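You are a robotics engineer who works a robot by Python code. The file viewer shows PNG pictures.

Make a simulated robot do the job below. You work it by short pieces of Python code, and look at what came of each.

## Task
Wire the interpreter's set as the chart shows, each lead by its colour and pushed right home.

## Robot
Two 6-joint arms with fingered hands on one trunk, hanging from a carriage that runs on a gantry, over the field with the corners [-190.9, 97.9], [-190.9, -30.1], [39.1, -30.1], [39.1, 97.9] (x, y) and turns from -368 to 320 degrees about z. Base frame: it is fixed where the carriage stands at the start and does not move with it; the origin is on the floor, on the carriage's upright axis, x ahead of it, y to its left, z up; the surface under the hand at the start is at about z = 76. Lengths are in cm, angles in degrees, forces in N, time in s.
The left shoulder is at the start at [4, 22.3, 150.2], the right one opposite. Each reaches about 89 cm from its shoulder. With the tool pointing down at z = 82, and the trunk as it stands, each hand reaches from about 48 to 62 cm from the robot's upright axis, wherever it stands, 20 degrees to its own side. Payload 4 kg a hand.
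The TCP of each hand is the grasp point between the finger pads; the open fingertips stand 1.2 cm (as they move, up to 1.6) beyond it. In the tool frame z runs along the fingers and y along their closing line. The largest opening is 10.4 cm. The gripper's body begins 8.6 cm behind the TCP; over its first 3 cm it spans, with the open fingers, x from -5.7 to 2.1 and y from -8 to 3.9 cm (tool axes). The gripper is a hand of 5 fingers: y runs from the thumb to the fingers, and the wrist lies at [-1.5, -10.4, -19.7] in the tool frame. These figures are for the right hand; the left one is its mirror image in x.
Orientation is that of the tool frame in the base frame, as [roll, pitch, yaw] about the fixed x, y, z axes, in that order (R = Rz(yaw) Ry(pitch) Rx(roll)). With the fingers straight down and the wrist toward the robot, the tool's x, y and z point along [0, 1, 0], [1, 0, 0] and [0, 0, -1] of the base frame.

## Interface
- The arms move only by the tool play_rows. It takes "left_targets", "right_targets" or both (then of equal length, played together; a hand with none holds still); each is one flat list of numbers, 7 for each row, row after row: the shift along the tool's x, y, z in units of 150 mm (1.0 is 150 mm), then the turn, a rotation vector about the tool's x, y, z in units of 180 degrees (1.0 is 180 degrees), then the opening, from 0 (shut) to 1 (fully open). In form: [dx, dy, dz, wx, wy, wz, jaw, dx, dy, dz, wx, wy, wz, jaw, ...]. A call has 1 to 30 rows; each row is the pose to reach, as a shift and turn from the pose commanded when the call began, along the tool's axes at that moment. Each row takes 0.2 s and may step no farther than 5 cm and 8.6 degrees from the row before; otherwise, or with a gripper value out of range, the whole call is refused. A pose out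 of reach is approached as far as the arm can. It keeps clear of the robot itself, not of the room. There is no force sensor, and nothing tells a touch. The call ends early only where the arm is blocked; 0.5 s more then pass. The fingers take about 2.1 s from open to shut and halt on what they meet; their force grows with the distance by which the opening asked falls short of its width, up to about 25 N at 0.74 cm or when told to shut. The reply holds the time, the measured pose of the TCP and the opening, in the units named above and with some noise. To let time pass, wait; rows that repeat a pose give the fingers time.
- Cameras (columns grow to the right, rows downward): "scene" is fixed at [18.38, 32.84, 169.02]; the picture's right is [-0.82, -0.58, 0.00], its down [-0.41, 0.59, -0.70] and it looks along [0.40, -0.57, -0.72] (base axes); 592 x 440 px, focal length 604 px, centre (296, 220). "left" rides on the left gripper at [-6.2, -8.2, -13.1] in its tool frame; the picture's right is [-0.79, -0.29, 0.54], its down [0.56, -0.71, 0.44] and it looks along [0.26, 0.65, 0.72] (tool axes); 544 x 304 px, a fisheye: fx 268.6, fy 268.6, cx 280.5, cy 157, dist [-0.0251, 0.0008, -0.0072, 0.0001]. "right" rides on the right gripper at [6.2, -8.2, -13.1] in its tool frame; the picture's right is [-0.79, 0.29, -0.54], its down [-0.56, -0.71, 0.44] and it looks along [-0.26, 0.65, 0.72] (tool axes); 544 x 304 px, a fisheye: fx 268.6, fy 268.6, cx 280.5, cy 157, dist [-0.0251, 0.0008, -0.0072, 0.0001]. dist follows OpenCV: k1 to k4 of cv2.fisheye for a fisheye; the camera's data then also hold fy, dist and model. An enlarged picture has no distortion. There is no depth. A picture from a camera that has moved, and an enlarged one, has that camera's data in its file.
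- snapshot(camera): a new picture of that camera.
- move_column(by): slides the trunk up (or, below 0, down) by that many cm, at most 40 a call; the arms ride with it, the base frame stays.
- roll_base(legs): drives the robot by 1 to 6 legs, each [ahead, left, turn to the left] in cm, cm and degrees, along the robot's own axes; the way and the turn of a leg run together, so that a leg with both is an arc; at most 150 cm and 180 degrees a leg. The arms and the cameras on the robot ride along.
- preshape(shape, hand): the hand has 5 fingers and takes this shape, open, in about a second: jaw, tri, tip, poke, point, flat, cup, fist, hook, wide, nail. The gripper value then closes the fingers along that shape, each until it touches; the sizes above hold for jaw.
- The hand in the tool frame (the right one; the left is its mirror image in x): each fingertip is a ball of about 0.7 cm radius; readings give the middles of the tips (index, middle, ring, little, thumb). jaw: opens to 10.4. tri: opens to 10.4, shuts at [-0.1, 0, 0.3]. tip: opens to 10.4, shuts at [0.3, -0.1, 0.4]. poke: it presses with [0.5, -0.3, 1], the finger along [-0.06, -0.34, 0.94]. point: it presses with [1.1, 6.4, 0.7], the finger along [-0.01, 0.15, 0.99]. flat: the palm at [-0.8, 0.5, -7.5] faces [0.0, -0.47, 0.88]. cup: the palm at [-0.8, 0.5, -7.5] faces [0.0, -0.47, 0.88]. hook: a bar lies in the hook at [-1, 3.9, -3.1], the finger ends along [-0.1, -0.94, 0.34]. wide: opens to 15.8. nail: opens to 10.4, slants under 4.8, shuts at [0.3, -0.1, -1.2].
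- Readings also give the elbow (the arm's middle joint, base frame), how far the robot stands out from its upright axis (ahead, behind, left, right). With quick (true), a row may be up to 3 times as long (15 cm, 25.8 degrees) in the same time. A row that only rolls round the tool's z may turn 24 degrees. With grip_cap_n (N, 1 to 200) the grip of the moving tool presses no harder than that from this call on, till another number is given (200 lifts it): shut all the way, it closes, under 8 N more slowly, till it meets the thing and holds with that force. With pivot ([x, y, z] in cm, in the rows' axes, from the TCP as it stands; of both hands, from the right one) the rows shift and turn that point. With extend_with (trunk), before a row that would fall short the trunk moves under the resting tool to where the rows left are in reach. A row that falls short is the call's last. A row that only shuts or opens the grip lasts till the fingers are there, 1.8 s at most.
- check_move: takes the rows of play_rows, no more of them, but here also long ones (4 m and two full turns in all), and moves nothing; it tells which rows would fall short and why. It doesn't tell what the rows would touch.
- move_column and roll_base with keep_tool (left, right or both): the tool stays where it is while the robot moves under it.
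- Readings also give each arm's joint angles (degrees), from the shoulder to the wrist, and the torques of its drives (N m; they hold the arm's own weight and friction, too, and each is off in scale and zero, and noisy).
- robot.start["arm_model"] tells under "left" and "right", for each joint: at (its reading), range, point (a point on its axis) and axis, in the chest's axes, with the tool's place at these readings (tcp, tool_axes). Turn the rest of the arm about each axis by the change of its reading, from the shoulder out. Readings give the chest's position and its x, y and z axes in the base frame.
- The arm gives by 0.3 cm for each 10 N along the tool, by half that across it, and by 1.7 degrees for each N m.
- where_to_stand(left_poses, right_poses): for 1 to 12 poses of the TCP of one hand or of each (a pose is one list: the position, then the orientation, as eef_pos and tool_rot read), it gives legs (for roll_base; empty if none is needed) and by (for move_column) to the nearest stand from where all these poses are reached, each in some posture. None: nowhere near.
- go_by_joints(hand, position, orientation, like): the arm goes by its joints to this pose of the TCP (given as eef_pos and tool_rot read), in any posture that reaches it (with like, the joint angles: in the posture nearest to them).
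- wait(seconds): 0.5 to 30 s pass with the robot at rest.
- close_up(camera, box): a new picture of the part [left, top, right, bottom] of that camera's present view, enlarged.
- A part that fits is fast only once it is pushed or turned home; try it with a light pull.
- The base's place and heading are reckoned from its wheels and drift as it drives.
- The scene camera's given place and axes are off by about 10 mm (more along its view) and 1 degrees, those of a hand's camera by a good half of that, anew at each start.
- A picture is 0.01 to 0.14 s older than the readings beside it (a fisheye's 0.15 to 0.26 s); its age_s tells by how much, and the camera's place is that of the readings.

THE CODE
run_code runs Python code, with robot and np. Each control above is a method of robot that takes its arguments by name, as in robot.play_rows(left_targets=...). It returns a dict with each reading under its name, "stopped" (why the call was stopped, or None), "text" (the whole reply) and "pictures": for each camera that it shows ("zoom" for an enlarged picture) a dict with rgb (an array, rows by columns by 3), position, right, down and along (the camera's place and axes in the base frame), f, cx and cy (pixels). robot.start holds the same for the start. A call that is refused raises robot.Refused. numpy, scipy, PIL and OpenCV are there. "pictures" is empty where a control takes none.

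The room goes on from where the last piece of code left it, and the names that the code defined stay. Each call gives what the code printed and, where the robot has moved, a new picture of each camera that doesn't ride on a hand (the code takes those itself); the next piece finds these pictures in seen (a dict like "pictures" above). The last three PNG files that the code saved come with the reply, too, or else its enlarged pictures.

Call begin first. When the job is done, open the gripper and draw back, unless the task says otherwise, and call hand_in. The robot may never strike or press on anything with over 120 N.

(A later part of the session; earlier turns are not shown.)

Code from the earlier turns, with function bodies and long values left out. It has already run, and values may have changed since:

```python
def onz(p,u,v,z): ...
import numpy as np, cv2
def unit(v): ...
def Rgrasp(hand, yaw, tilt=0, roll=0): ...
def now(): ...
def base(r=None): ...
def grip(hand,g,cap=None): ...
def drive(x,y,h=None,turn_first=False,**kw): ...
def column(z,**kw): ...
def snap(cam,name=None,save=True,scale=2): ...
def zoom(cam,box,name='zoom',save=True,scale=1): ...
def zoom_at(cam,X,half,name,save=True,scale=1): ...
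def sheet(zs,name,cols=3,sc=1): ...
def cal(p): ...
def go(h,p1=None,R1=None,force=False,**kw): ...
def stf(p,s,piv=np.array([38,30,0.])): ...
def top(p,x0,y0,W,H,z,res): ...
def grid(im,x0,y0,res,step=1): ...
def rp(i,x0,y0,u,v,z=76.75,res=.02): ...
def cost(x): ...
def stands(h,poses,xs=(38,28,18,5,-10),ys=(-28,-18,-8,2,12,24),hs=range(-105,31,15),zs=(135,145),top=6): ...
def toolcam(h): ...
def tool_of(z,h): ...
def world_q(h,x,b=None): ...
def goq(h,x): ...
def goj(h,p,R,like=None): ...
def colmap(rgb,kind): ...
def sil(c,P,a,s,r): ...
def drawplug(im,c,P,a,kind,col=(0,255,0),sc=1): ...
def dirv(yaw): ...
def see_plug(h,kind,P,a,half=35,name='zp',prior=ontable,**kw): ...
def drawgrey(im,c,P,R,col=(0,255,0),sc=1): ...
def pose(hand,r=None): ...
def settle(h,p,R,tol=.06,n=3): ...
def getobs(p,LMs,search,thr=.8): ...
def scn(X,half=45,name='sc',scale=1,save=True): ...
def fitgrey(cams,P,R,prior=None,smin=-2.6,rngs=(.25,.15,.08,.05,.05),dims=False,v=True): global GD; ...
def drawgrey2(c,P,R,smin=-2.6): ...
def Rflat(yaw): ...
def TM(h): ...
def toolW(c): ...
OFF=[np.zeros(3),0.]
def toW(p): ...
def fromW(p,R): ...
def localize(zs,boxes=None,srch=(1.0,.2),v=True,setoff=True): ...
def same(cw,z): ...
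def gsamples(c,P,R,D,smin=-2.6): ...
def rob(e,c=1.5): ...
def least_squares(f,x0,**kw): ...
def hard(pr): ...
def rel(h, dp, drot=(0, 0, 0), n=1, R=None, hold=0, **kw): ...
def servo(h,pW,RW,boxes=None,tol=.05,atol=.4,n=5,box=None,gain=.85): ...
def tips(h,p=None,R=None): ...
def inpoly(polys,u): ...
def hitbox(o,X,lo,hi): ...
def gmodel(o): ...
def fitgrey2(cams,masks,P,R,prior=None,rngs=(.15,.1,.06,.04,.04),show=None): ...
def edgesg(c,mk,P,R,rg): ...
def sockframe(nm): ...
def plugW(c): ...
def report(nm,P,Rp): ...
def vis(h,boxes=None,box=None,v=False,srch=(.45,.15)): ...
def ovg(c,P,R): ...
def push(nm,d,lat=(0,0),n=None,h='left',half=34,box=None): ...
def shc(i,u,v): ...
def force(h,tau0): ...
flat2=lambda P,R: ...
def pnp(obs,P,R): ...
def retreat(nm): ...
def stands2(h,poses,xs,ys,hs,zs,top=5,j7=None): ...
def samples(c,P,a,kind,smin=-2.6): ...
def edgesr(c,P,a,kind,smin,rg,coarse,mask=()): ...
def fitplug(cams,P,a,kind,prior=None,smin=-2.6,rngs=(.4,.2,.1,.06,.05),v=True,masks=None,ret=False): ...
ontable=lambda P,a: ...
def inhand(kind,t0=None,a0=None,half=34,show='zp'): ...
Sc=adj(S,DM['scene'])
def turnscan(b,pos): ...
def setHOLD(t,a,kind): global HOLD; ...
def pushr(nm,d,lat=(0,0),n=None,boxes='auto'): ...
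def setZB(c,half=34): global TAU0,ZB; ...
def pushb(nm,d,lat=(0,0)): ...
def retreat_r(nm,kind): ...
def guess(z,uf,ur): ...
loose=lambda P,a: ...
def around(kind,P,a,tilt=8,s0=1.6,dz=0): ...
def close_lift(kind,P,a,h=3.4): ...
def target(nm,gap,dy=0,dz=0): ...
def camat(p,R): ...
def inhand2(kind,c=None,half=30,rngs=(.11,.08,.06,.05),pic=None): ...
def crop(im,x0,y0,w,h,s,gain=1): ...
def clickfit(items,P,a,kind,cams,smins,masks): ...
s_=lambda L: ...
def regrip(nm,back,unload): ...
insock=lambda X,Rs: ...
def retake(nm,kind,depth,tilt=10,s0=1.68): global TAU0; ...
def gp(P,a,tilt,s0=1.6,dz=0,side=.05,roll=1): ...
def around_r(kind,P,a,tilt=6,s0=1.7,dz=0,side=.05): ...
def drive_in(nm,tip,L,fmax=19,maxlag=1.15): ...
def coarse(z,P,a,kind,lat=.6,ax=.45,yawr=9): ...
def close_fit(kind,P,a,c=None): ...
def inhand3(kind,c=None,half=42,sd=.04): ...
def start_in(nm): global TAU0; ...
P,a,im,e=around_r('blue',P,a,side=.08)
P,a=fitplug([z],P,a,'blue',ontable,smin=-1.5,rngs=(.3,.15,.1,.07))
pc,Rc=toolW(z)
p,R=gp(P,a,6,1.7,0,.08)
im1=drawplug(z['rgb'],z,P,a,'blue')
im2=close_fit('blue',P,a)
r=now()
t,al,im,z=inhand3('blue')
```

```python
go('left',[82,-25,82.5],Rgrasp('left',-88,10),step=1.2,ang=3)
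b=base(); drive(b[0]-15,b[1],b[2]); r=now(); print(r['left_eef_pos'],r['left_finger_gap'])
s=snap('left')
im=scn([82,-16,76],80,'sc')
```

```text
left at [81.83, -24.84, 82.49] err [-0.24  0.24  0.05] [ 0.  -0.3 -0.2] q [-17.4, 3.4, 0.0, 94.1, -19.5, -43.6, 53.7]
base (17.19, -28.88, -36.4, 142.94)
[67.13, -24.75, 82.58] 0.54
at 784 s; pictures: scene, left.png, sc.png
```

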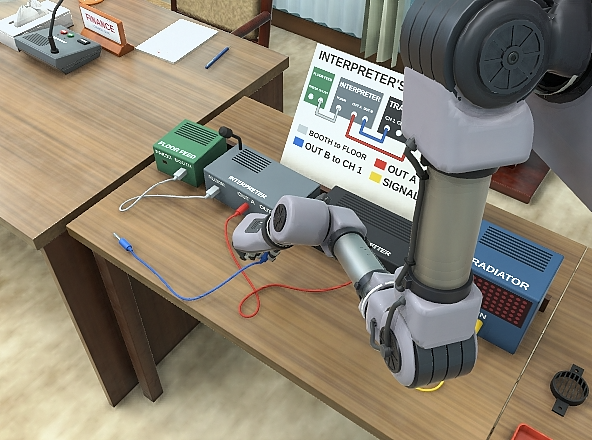

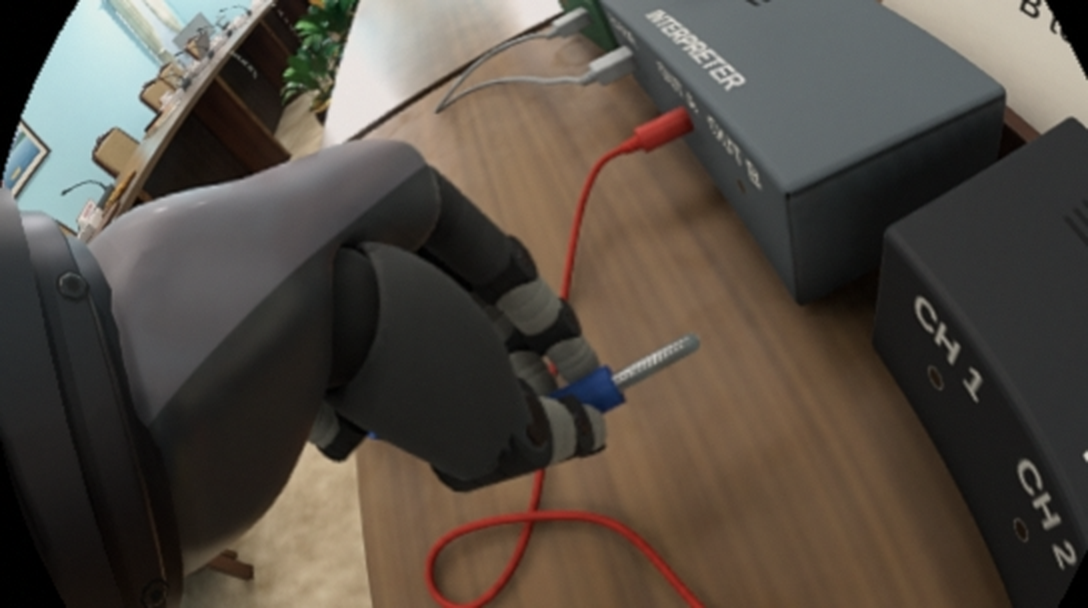

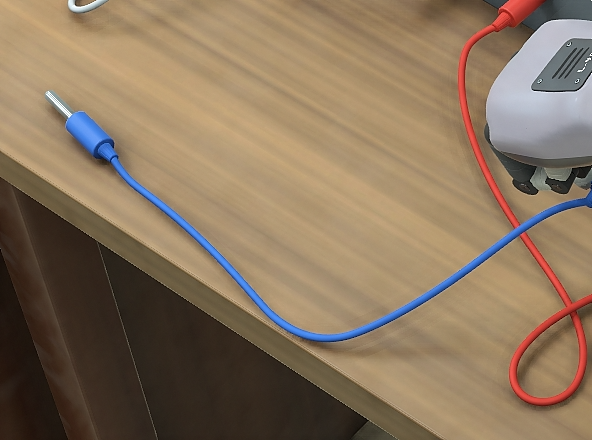

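```python
drive(8,-22,-55,keep_tool='left'); r=now(); print(r['left_eef_pos'],r['left_finger_gap'],r['left_fingertips'],r['left_joint angles'])
c=vis('left',v=True,srch=(1.,.15))
t,al,im,z=inhand3('blue',c); setHOLD(t,al,'blue')
print(target('ch1',3))
s=snap('left')
sheet([im],'zp',1,1)
```

```text
base (8.1, -22.22, -55.3, 143.0)
[67.1, -25.34, 82.57] 0.54 [[-0.51, 1.01, 0.35], [0.98, 1.05, 0.29], [2.69, -0.4, -6.45], [4.33, -0.64, -7.2], [-0.03, -1.25, 0.26]] [-17.9, 20.6, 0.0, 87.9, -14.8, -46.2, 78.9]
loc n [10, 4] med px 0.08 tool W [ 67.04 -25.28  82.54] W-base [ 0.02  0.11 -0.01] [-0.04 -0.   -0.03]
blue P [ 67.   -26.85  81.9 ] yaw -87.5 pitch -0.6 n [96] med mm 0.078 sd [0.02  0.006 0.033] [0.3 0.4]
  in tool [-1.43 -0.08  0.9 ] yaw 1.3 tilt 10.7 tip [-4.38 -0.01  1.46]
(array([ 62.65838224, -28.3319259 ,  80.59642589]), array([[ 0.02313093,  0.9997228 , -0.0043908 ],
       [ 0.98218386, -0.02354399, -0.18644178],
       [-0.18649348,  0.        , -0.9824562 ]]))
at 790 s; pictures: scene, left.png, zp.png
```

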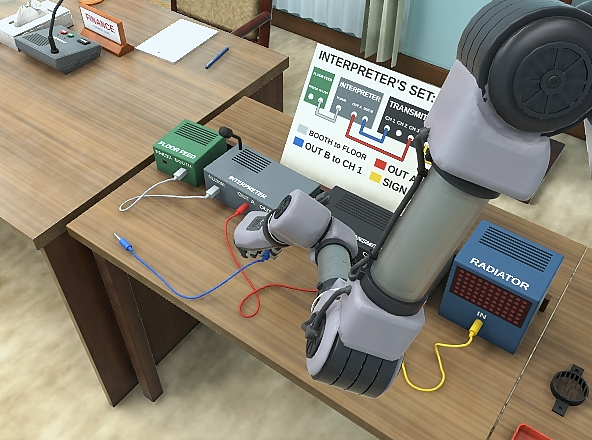

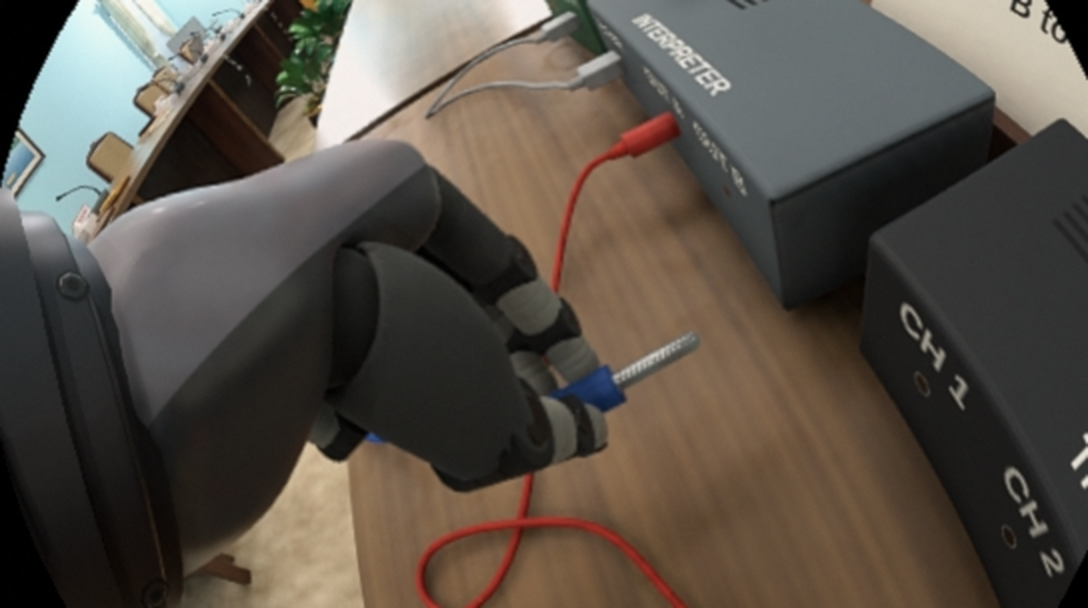

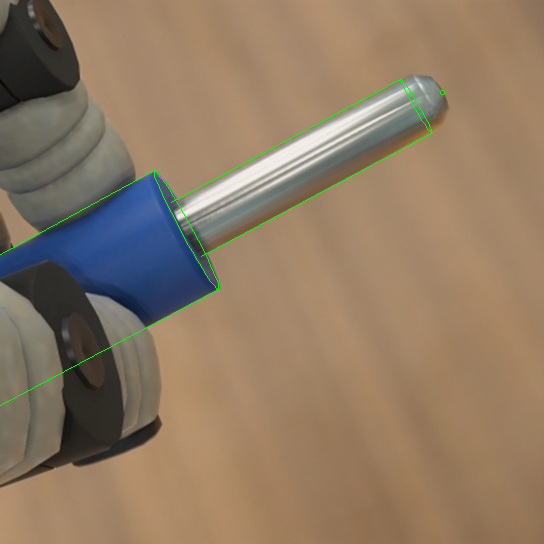

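```python
pt,Rt=target('ch1',2.5); go('left',*fromW(pt+[0,0,.3],Rt),step=1.2,ang=4); robot.wait(seconds=.5)
c=vis('left',v=True,srch=(1.,.15))
t,al,im,z=inhand3('blue',c); setHOLD(t,al,'blue')
Pp,Rp=plugW(c); report('ch1',Pp,Rp[:,0])
zs=scn(Pp,30,'sc',save=False); zs2=same(Sc,zs) if True else None
im2=drawplug(zs['rgb'],zs2,Pp,Rp[:,0],'blue')
print(now()['left_finger_gap'])
sheet([im,im2],'zp',2,1)
```

```text
left at [62.76, -28.84, 80.85] err [ 0.01 -0.01  0.07] [ 0.2 -0.1  0.1] q [-16.9, 12.5, 0.0, 86.9, -21.9, -44.4, 76.7]
loc n [5, 3] med px 0.04 tool W [ 62.7  -28.78  80.87] W-base [ 0.07  0.17 -0.12] [-0.06  0.05 -0.03]
blue P [ 62.61 -30.35  80.2 ] yaw -89.9 pitch 0.2 n [96] med mm 0.052 sd [0.02  0.005 0.033] [0.3 0.4]
  in tool [-1.42 -0.06  0.95] yaw 1.3 tilt 10.4 tip [-4.37  0.01  1.49]
ch1 tip in/left/up [-2.55  0.08  0.23] yaw 0.1 pitch 0.2 
0.54
at 793 s; pictures: scene, zp.png
```

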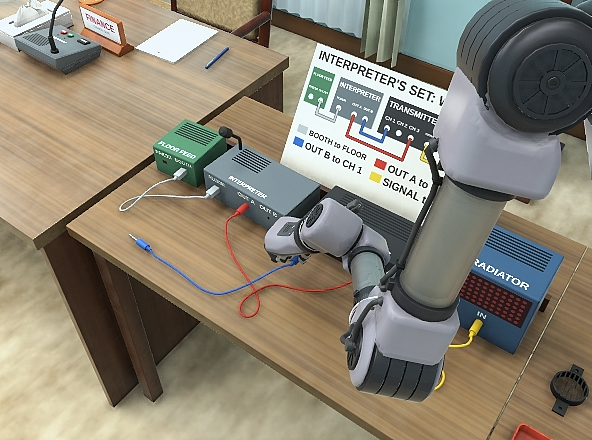

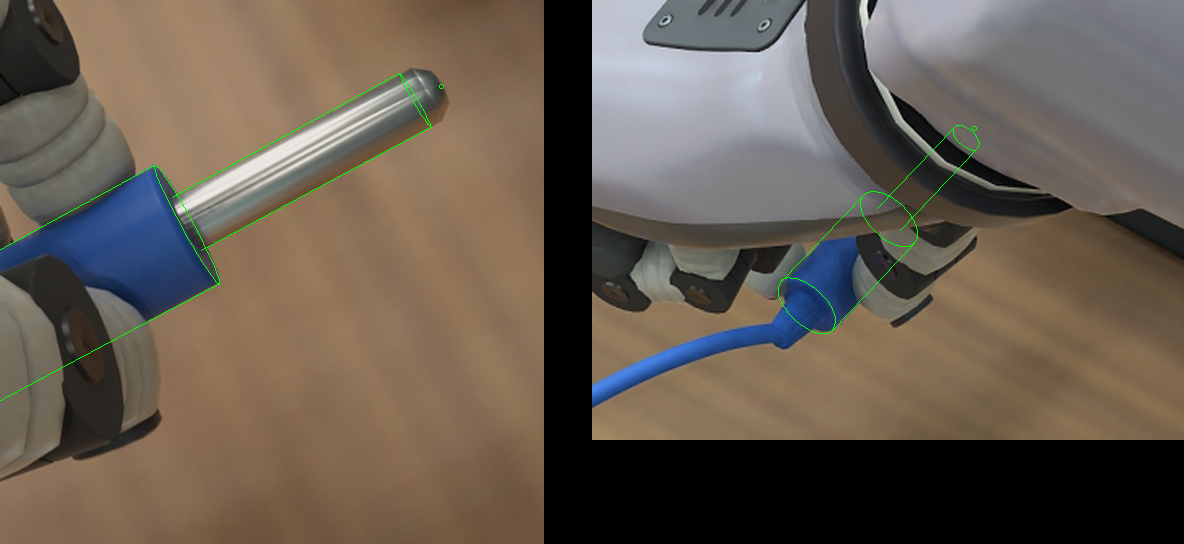

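```python
tip=start_in('ch1')
```

```text
left at [62.75, -29.93, 80.73] err [0.23 0.3  0.04] [-0.2 -0.   0.2] q [-15.4, 11.4, 0.0, 85.8, -22.6, -44.6, 76.2]
servo 5 err [-0.04  0.03 -0.03] [-0.1  0.1  0.1]
ch1 tip in/left/up [-0.38 -0.03 -0.02] yaw 0.1 pitch 0.1 
ch1 cmd 0.27 tip in/left/up [-0.29  0.02  0.06] ang [0.1 0.2] F [ 0.9 -1.5 -1.3] gap 0.55
ch1 cmd 0.35 tip in/left/up [ 0.13  0.01 -0.02] ang [0.1 0.2] F [ 0.3 -0.5 -0.5] gap 0.55
ch1 cmd 0.4 tip in/left/up [ 0.58  0.06 -0.13] ang [0.1 0.2] F [-1.2 -0.3 -0.2] gap 0.55
at 803 s; pictures: scene, zp.png
```

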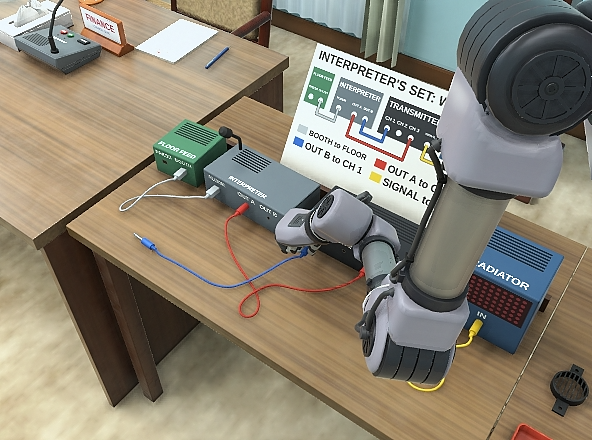

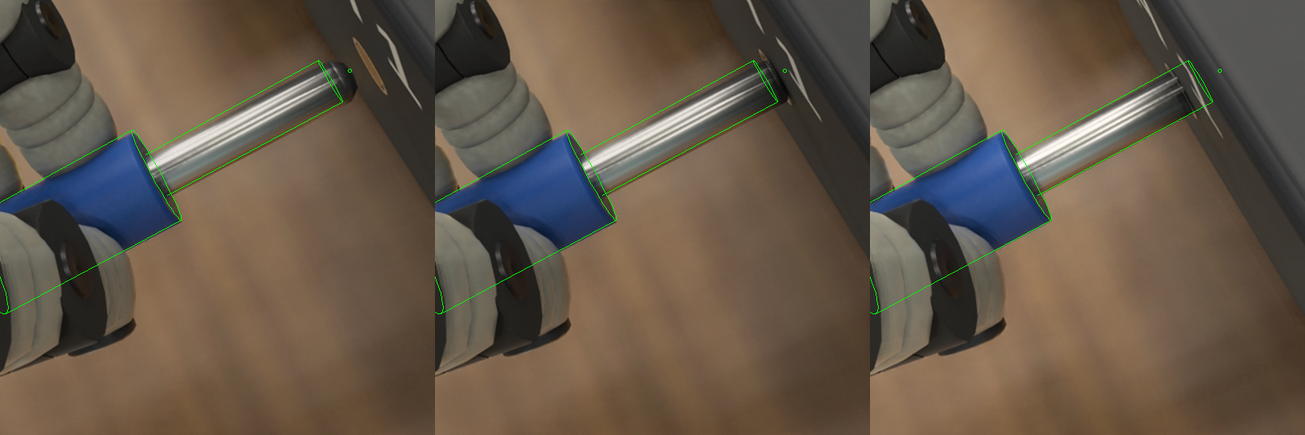

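```python
ims=[]
for k in range(3):
    im,tip=pushr('ch1',.45,np.clip(-tip[1:]*.4,-.05,.05)); ims.append(im)
sheet(ims,'zp',3,.8)
```

```text
ch1 cmd 0.45 tip in/left/up [ 0.93 -0.   -0.07] ang [0.2 0.1] F [-0.8 -1.5 -0.8] gap 0.55
ch1 cmd 0.45 tip in/left/up [ 1.24  0.   -0.05] ang [ 0.3 -0.2] F [ 1.1 -7.1 -3.8] gap 0.55
ch1 cmd 0.45 tip in/left/up [1.75 0.03 0.02] ang [ 0.3 -0.2] F [ 1.9 -6.8 -3.6] gap 0.61
at 808 s; pictures: scene, zp.png
```

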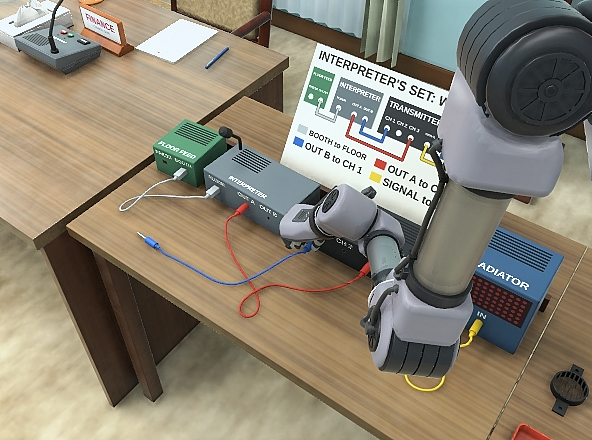

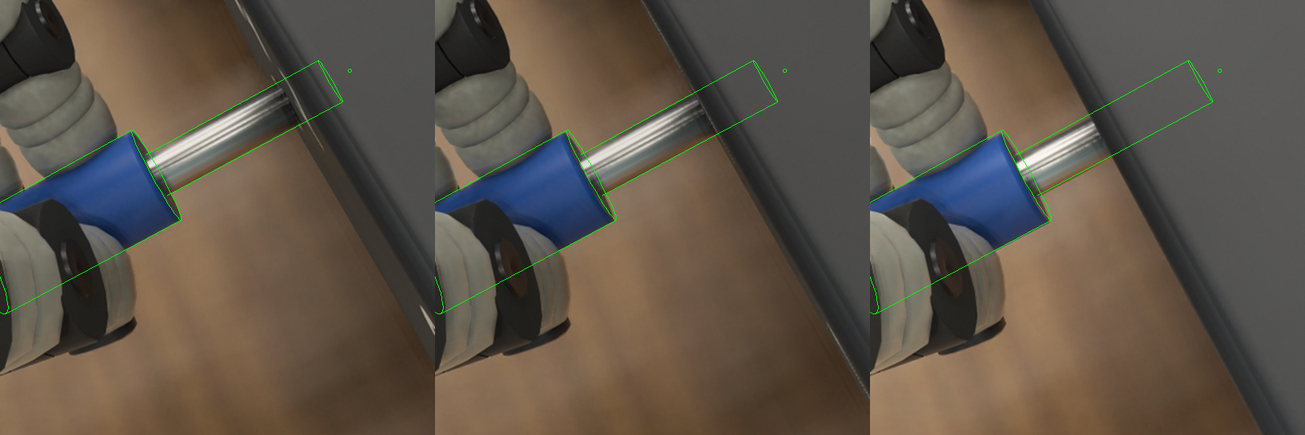

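```python
ims,tip,lag=drive_in('ch1',tip,3.0)
sheet(ims[-6:],'zp',3,.8)
```

```text
ch1 cmd 0.5 tip in/left/up [ 1.94  0.01 -0.07] ang [ 0.3 -0.4] F [  1.8 -11.3  -5. ] gap 0.61
ch1 cmd 0.5 tip in/left/up [ 2.34  0.   -0.03] ang [ 0.3 -0.5] F [  2.9 -12.7  -5.4] gap 0.61
ch1 cmd 0.25 tip in/left/up [ 2.6  -0.02 -0.03] ang [ 0.3 -0.5] F [  2.9 -13.9  -6.9] gap 0.61
ch1 cmd 0.25 tip in/left/up [ 2.83 -0.02 -0.02] ang [ 0.3 -0.5] F [  3.3 -14.6  -7. ] gap 0.61
ch1 cmd 0.25 tip in/left/up [ 3.08  0.02 -0.06] ang [ 0.3 -0.6] F [  2.9 -15.4  -7.9] gap 0.49
lag 0.42
at 814 s; pictures: scene, zp.png
```

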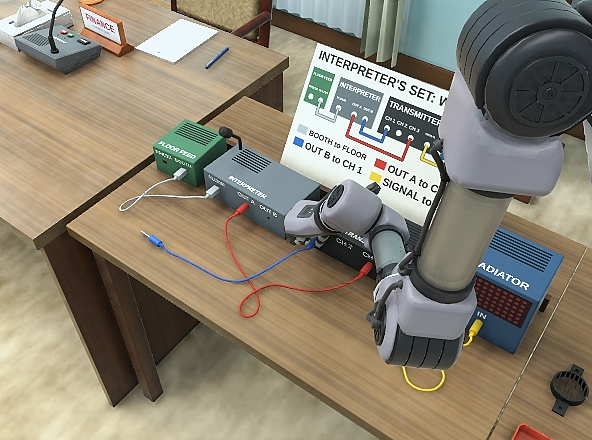

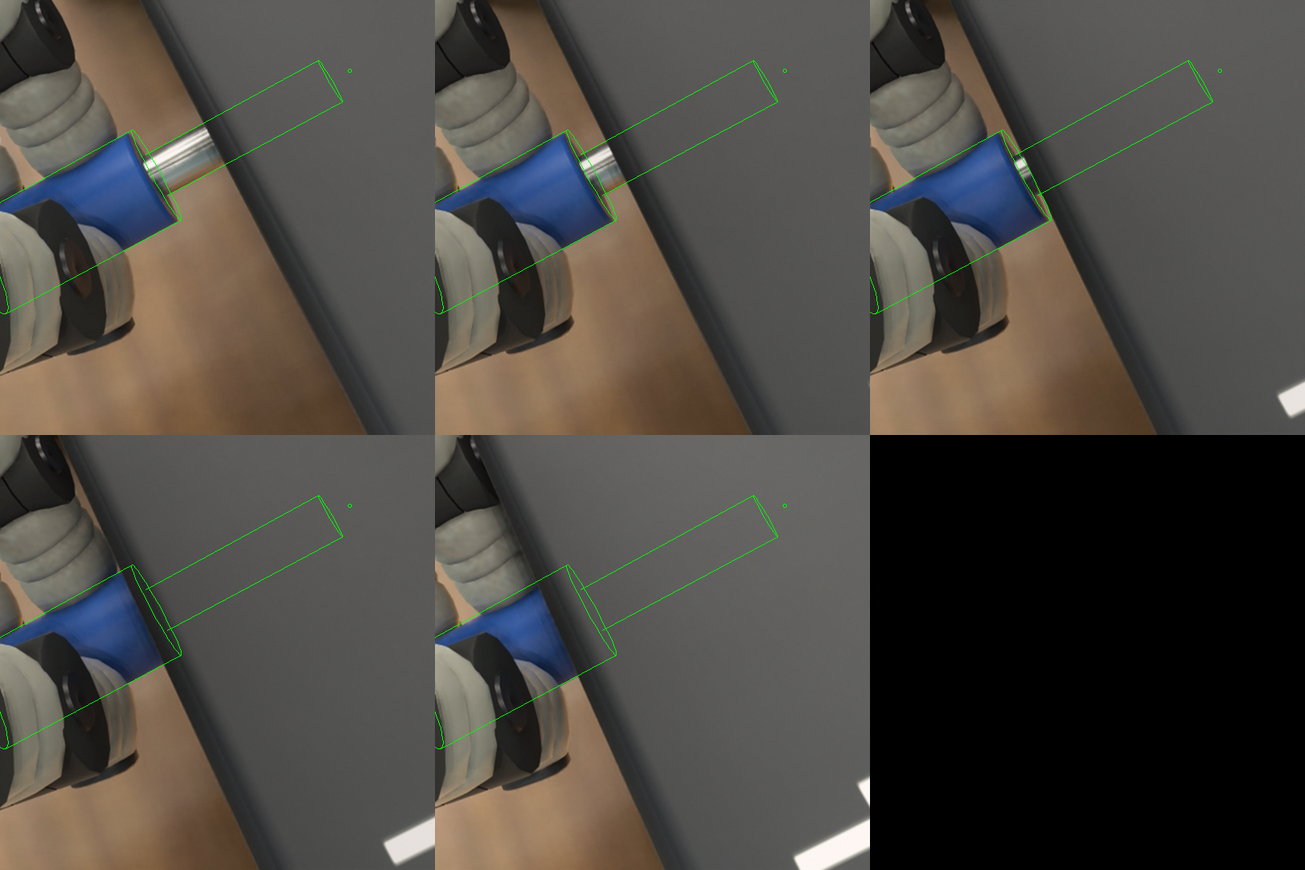

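```python
ims=[]
for d in (.2,.12,-1.25,1.1,-.6):
    im,tip=pushr('ch1',d); ims.append(im)
grip('left',.28)
im=retreat_r('ch1','blue')
s=snap('left')
sheet([im],'zp',1,1)
```

```text
ch1 cmd 0.2 tip in/left/up [ 3.1   0.01 -0.05] ang [ 0.4 -0.7] F [  2.7 -17.5  -6.8] gap 0.48
ch1 cmd 0.12 tip in/left/up [ 3.14  0.05 -0.08] ang [ 0.4 -0.7] F [  6.4 -21.5 -11.6] gap 0.48
ch1 cmd -1.25 tip in/left/up [ 2.93 -0.05  0.11] ang [0.1 0.2] F [-1.6  1.5  1.1] gap 0.5
ch1 cmd 1.1 tip in/left/up [ 3.13  0.06 -0.05] ang [ 0.3 -0.7] F [  4.7 -17.1  -8.8] gap 0.53
ch1 cmd -0.6 tip in/left/up [3.06 0.03 0.02] ang [ 0.2 -0.2] F [ 2.  -7.1 -4.8] gap 0.53
loc n [12, 4] med px 0.04 tool W [ 62.61 -28.06  85.97] W-base [ 0.04  0.01 -0.16] [-0.05  0.05 -0.02]
blue P [ 62.55 -35.93  79.94] yaw -90.1 pitch 0.5 n [102] med mm 0.05 sd [0.008 0.005 0.017] [0.2 0.4]
gap to face -0.022
at 827 s; pictures: scene, left.png, zp.png
```

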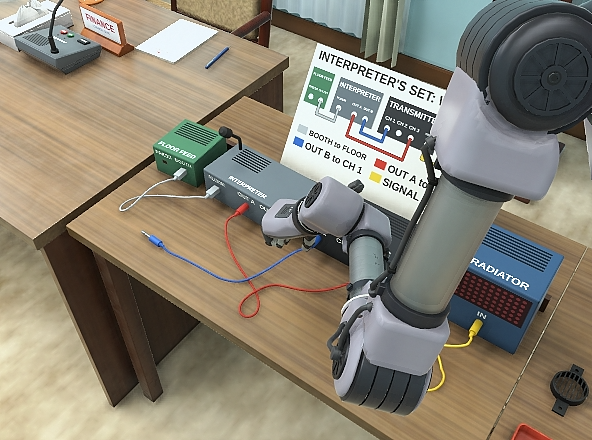

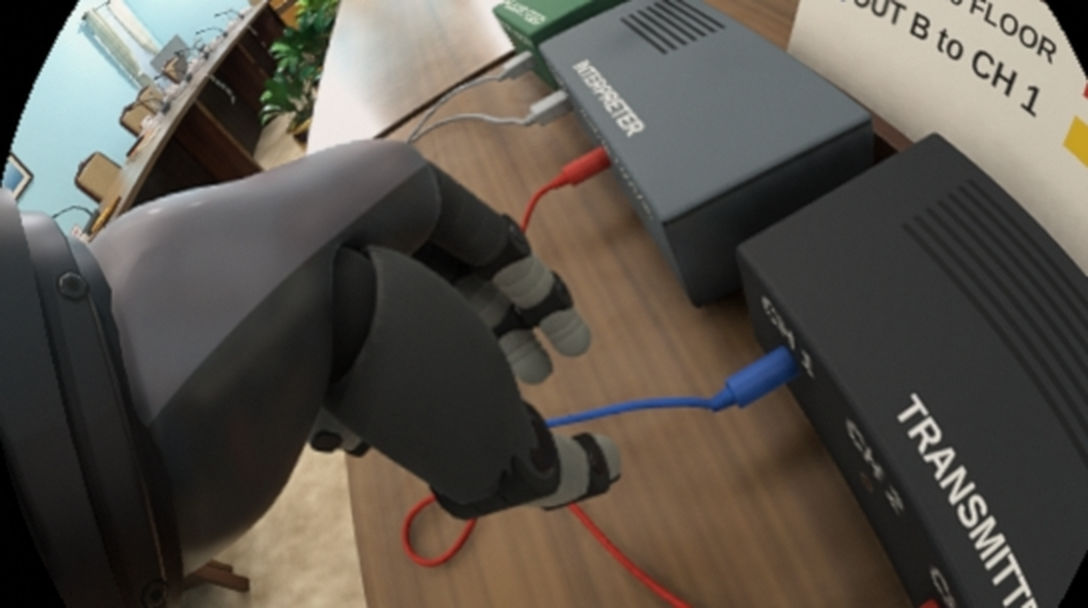

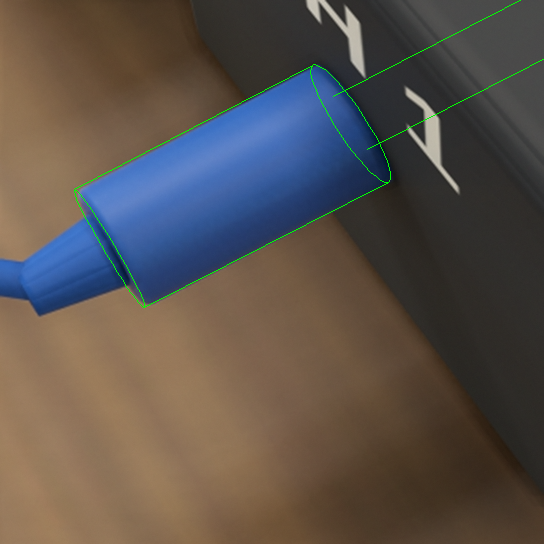

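```python
rel('left',[0,4,10],n=4)
zs=zoom('scene',[125,215,185,260],'sc',save=True)
zc=same(Sc,zs)
print(zs['rgb'].shape)
```

```text
(440, 592, 3)
at 828 s; pictures: scene, sc.png
```

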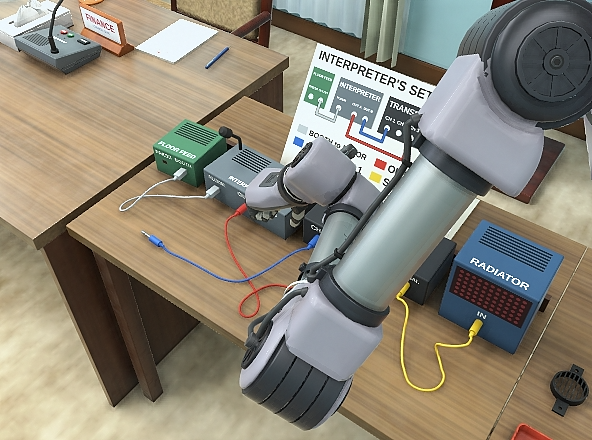

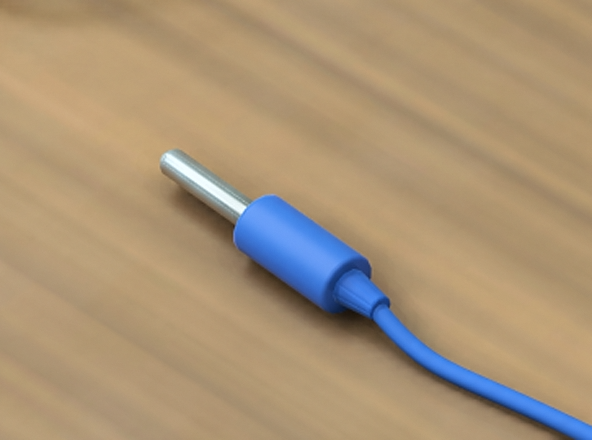

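```python
T=onz(zc,167,157,76.7); B=onz(zc,352,290,76.7); print(T,B)
a=unit(np.array(T)-B).ravel(); P=np.ravel(T)-a*3
P,a=fitplug([zc],P,a,'blue',ontable,rngs=(.5,.3,.2,.1,.06),smin=-2.7); Pb1,ab1=P.copy(),a.copy()
im=drawplug(zs['rgb'],zc,P,a,'blue'); sheet([im],'zp',1,1)
p,R=gp(P,a,6,1.7,0,.08)
poses=[(p+[0,0,16],R),(p,R),(p+[-6,-3,6],Rgrasp('left',-50,6)),(p+[-12,-6,6],Rgrasp('left',-90,6))]
o=stands2('left',poses,[22,26,30,34],[-29,-26,-22],[-55,-45,-35,-25],[140,143],top=8,j7=130)
```

```text
[ 95.15325971 -18.02377869  76.7       ] [ 89.21419342 -17.61595261  76.7       ]
blue P [ 92.18 -17.82  76.7 ] yaw -3.5 pitch -0.1 n [163] med mm 0.064 sd [0.01  0.006 0.01 ] [0.1 0.2]
0.98 (30, -29, -35, 143) [[14, 7, 79, -29, -105, 116], [22, 5, 35, -32, -75, 134], [-6, 2, 84, -35, -66, 89], [-19, 2, 97, -21, -47, 48]]
1.03 (30, -29, -35, 140) [[14, 8, 83, -30, -110, 113], [18, 5, 48, -30, -83, 130], [-7, 2, 90, -34, -71, 85], [-20, 2, 104, -19, -52, 46]]
1.05 (26, -29, -45, 143) [[8, 22, 81, -13, -108, 125], [19, 15, 36, -21, -75, 135], [-10, 14, 85, -24, -70, 98], [-23, 14, 97, -18, -47, 65]]
1.06 (26, -29, -35, 140) [[20, 10, 74, -28, -107, 114], [28, 7, 32, -30, -76, 131], [-1, 5, 84, -31, -70, 85], [-14, 6, 99, -15, -53, 46]]
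1.1 (22, -29, -55, 143) [[-2, 38, 83, 8, -107, 137], [16, 24, 32, -9, -72, 136], [-18, 27, 86, -12, -70, 110], [-31, 27, 95, -15, -45, 85]]
1.1 (26, -29, -55, 143) [[-8, 37, 92, 9, -110, 141], [6, 23, 50, -7, -80, 139], [-22, 24, 91, -16, -72, 111], [-35, 23, 99, -20, -46, 86]]
1.23 (22, -29, -45, 140) [[15, 25, 76, -12, -109, 121], [25, 17, 31, -20, -75, 132], [-6, 19, 86, -19, -73, 95], [-20, 20, 99, -11, -52, 63]]
1.28 (26, -26, -45, 143) [[12, 18, 78, -17, -108, 124], [24, 12, 30, -23, -75, 137], [-7, 11, 83, -28, -70, 97], [-20, 10, 96, -20, -49, 63]]
at 828 s; pictures: zp.png
```

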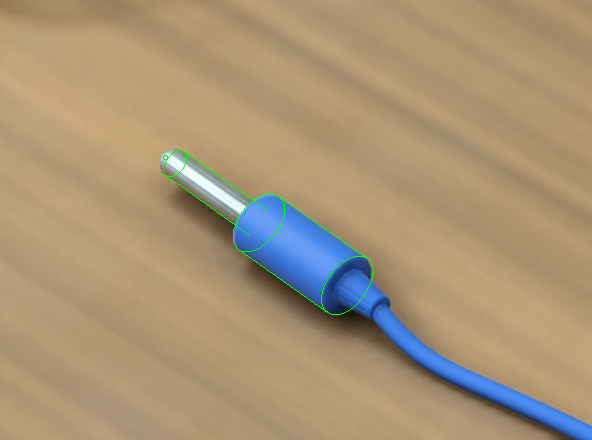

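```python
column(152); drive(31,-29,-36)
OFF[0]=np.zeros(3);OFF[1]=0.
p,R=gp(Pb1,ab1,6,1.7,0,.08)
goj('left',p+[0,0,24],R,like=[10,9,70,-26,-95,125])
column(143); r=now(); print(r['left_eef_pos'],r['right_eef_pos'],r['left_joint angles'])
grip('left',.24,200)
z=cal(zoom_at('left',Pb1,45,'g3',save=False))
P,a=fitplug([z],Pb1,ab1,'blue',ontable,rngs=(.5,.3,.2,.1,.06),smin=-2.7)
im0=drawplug(z['rgb'],z,P,a,'blue')
s=snap('left')
sheet([im0],'zp',1,1)
```

```text
base (8.1, -22.22, -55.3, 151.8)
base (31.15, -28.89, -36.5, 151.99)
left [90.49, -17.64, 101.18] [10.6, 8.2, 0.0, 80.8, -28.1, -105.8, 117.9]
base (31.15, -28.89, -36.5, 142.84)
[90.4, -17.63, 92.2] [48.01, -98.36, 125.69] [10.6, 8.3, 0.0, 80.9, -28.0, -105.8, 117.8]
blue P [ 92.18 -17.98  76.69] yaw -3.6 pitch -0.2 n [162] med mm 0.079 sd [0.004 0.003 0.01 ] [0.1 0.2]
at 838 s; pictures: scene, left.png, zp.png
```

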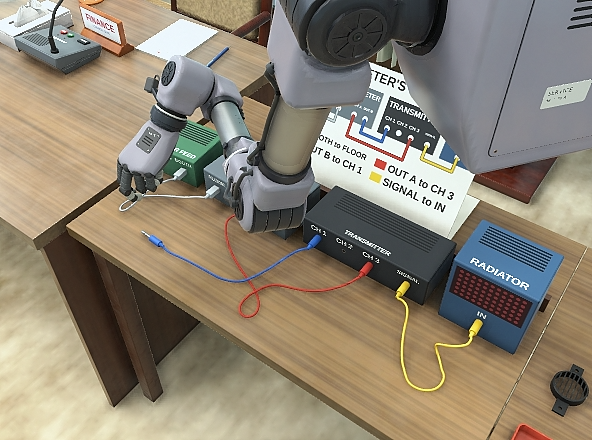

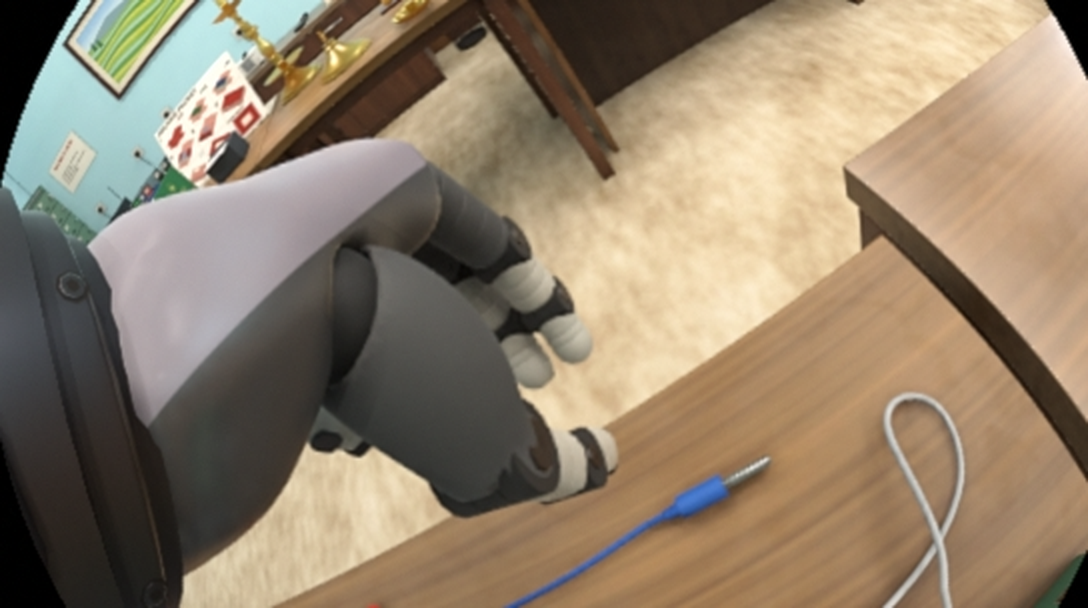

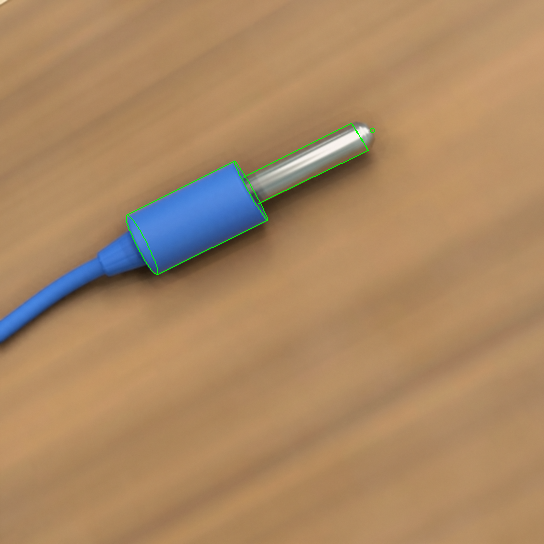

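```python
p,R=gp(P,a,6,1.7,0,.08)
go('left',p+[0,0,6],R,step=2,ang=4); robot.wait(seconds=.5)
z=cal(zoom_at('left',P,45,'g3',save=False))
P,a=fitplug([z],P,a,'blue',ontable,rngs=(.5,.3,.2,.1,.06),smin=-2.7)
P,a,im,e=around_r('blue',P,a,side=.08); print(P,a,e)
rel('left',[e[0]*.6,e[1]*.6,min(e[2],0)-.18]); robot.wait(seconds=.5); r=now()
z=cal(zoom_at('left',P+a*.5,45,'g0',save=False)); P,a=fitplug([z],P,a,'blue',ontable,smin=-1.5,rngs=(.3,.15,.1,.07))
pc,Rc=toolW(z); p,R=gp(P,a,6,1.7,0,.08); print('tool err',(pc-p).round(2),'tips z',tips('left',pc,Rc)[:,2])
im1=drawplug(z['rgb'],z,P,a,'blue')
sheet([im,im1],'zp',2,1)
```

```text
left at [90.35, -17.77, 83.17] err [-0.12 -0.11 -0.03] [0.1 0.  0.1] q [12.8, 6.4, 0.0, 61.4, -28.7, -90.8, 126.4]
blue P [ 92.16 -17.99  76.69] yaw -3.4 pitch -0.2 n [156] med mm 0.049 sd [0.004 0.005 0.01 ] [0.1 0.2]
blue P [ 92.13 -17.93  76.7 ] yaw -3.3 pitch -0.2 n [124] med mm 0.015 sd [0.004 0.006 0.01 ] [0.1 0.2]
blue P [ 92.18 -17.97  76.7 ] yaw -3.3 pitch -0.2 n [125] med mm 0.02 sd [0.004 0.006 0.01 ] [0.1 0.2]
blue P [ 92.23 -17.91  76.7 ] yaw -3.2 pitch -0.1 n [126] med mm 0.02 sd [0.004 0.007 0.01 ] [0.1 0.2]
tool err [0.11 0.04 0.09] tips z [77.07 76.88 76.94]
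[ 92.22542899 -17.90920068  76.69729619] [ 0.99842954 -0.05599356 -0.00178351] [-0.10587045 -0.03886135 -0.09008759]
blue P [ 92.11 -17.84  76.7 ] yaw -3.3 pitch -0.1 n [125] med mm 0.019 sd [0.004 0.007 0.01 ] [0.1 0.2]
tool err [ 0.18 -0.03  0.2 ] tips z [77.17 76.86 77.05]
at 846 s; pictures: scene, zp.png
```

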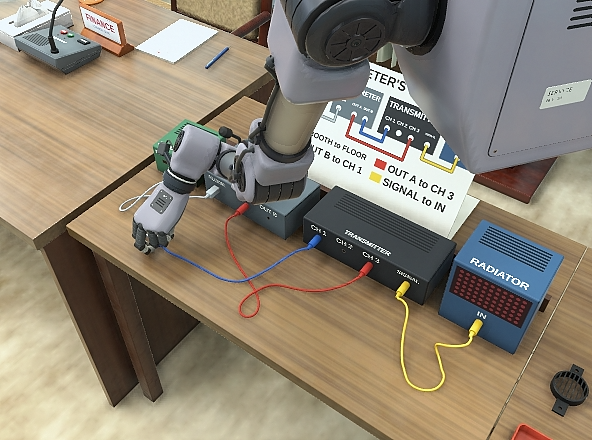

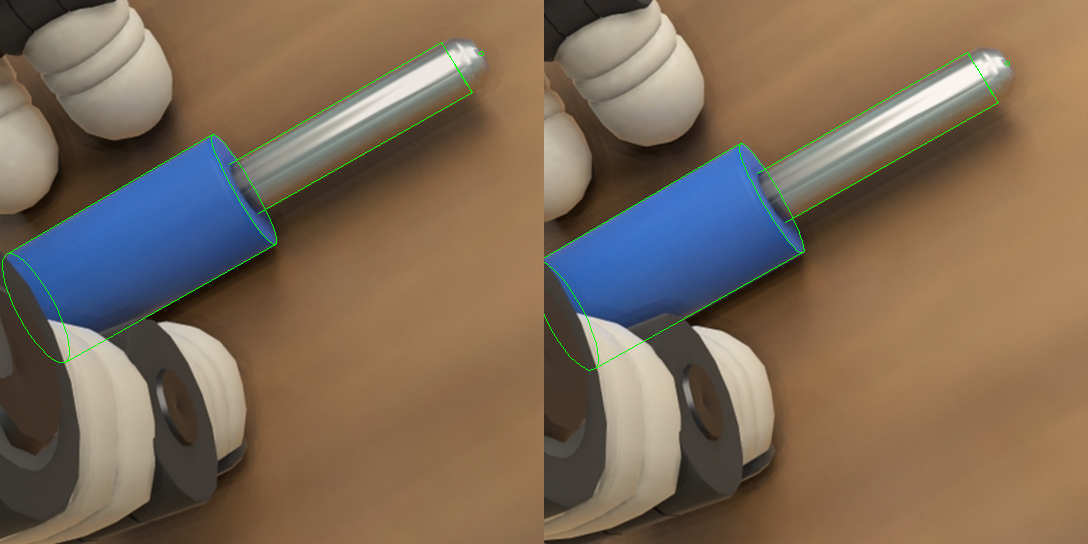

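```python
print([now()['left_eef_pos'] for _ in range(3)])
rel('left',[-.08,0,-.12]); robot.wait(seconds=.5); r=now(); print(r['left_eef_pos'],r['left_fingertips'])
z=cal(zoom_at('left',P+a*.5,45,'g0',save=False)); P,a=fitplug([z],P,a,'blue',ontable,smin=-1.5,rngs=(.3,.15,.1,.07))
pc,Rc=toolW(z); p,R=gp(P,a,6,1.7,0,.08); print('tool err',(pc-p).round(2),'tips z',tips('left',pc,Rc)[:,2])
im1=drawplug(z['rgb'],z,P,a,'blue')
im2=close_fit('blue',P,a)
sheet([im1,im2],'zp',2,1)
```

```text
[[90.71, -17.67, 77.23], [90.71, -17.68, 77.21], [90.71, -17.68, 77.21]]
[90.72, -17.72, 77.25] [[-0.7, 1.85, 0.33], [1.05, 1.96, 0.46], [2.62, -0.69, -5.48], [4.16, -0.92, -6.22], [-0.04, -2.09, 0.23]]
blue P [ 92.08 -17.94  76.69] yaw -3.2 pitch -0.1 n [124] med mm 0.015 sd [0.004 0.007 0.01 ] [0.1 0.2]
tool err [0.17 0.02 0.05] tips z [77.04 76.72 76.99]
closed 0.6 [[-0.66, 0.79, 0.41], [1.0, 0.9, 0.32]] [0.06, -1.39, 0.27]
blue P [ 91.96 -18.4   76.69] yaw -3.3 pitch -1.3 n [101] med mm 0.013 sd [0.004 0.01  0.015] [0.3 0.4]
  on table, in tool [-1.35 -0.37  0.57] [-0.99   0.004  0.138] tip [-4.32 -0.36  0.98]
at 851 s; pictures: scene, zp.png
```

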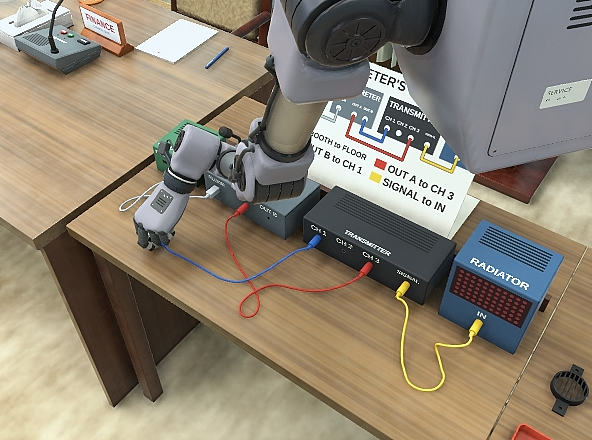

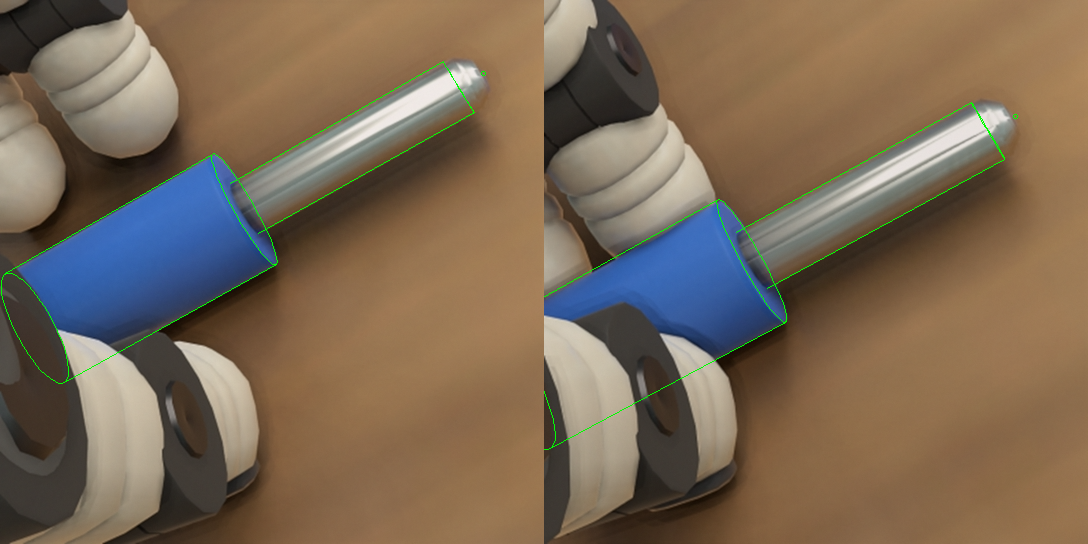

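```python
rel('left',[-1.5,-.8,3.5],n=5); robot.wait(seconds=.5); r=now(); print(r['left_finger_gap'],r['left_fingertips'])
t,al,im1,z=inhand3('blue'); setHOLD(t,al,'blue')
go('left',[85,-20.5,82.3],Rgrasp('left',-45,8),step=1.2,ang=3)
go('left',[79,-22.5,82.8],Rgrasp('left',-85,9),step=1.2,ang=3); robot.wait(seconds=.5); r=now(); print(r['left_finger_gap'])
t,al,im,z=inhand3('blue'); setHOLD(t,al,'blue')
s=snap('left')
sheet([im1,im],'zp',2,1)
```

```text
0.55 [[-0.66, 0.79, 0.41], [0.98, 0.86, 0.32], [2.72, -0.45, -6.53], [4.32, -0.66, -7.06], [0.14, -1.39, 0.27]]
blue P [ 90.27 -19.04  79.64] yaw -4.0 pitch -2.4 n [101] med mm 0.05 sd [0.006 0.02  0.032] [0.3 0.4]
  in tool [-1.32 -0.38  0.64] yaw -0.6 tilt 8.7 tip [-4.29 -0.41  1.09]
left at [85.06, -20.62, 82.36] err [-0.11 -0.19  0.14] [ 0.4 -0.  -0.2] q [-7.3, 2.5, 0.0, 83.1, -36.4, -67.2, 96.3]
left at [79.19, -22.38, 82.55] err [ 0.27  0.22 -0.19] [-0.4  0.2  0.3] q [-21.8, 4.5, 0.0, 97.3, -21.6, -44.6, 59.0]
0.55
blue P [ 79.04 -23.74  82.07] yaw -83.7 pitch -1.4 n [94] med mm 0.07 sd [0.019 0.009 0.034] [0.4 0.6]
  in tool [-1.32 -0.35  0.77] yaw 1.0 tilt 10.9 tip [-4.27 -0.3   1.34]
at 861 s; pictures: scene, left.png, zp.png
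```

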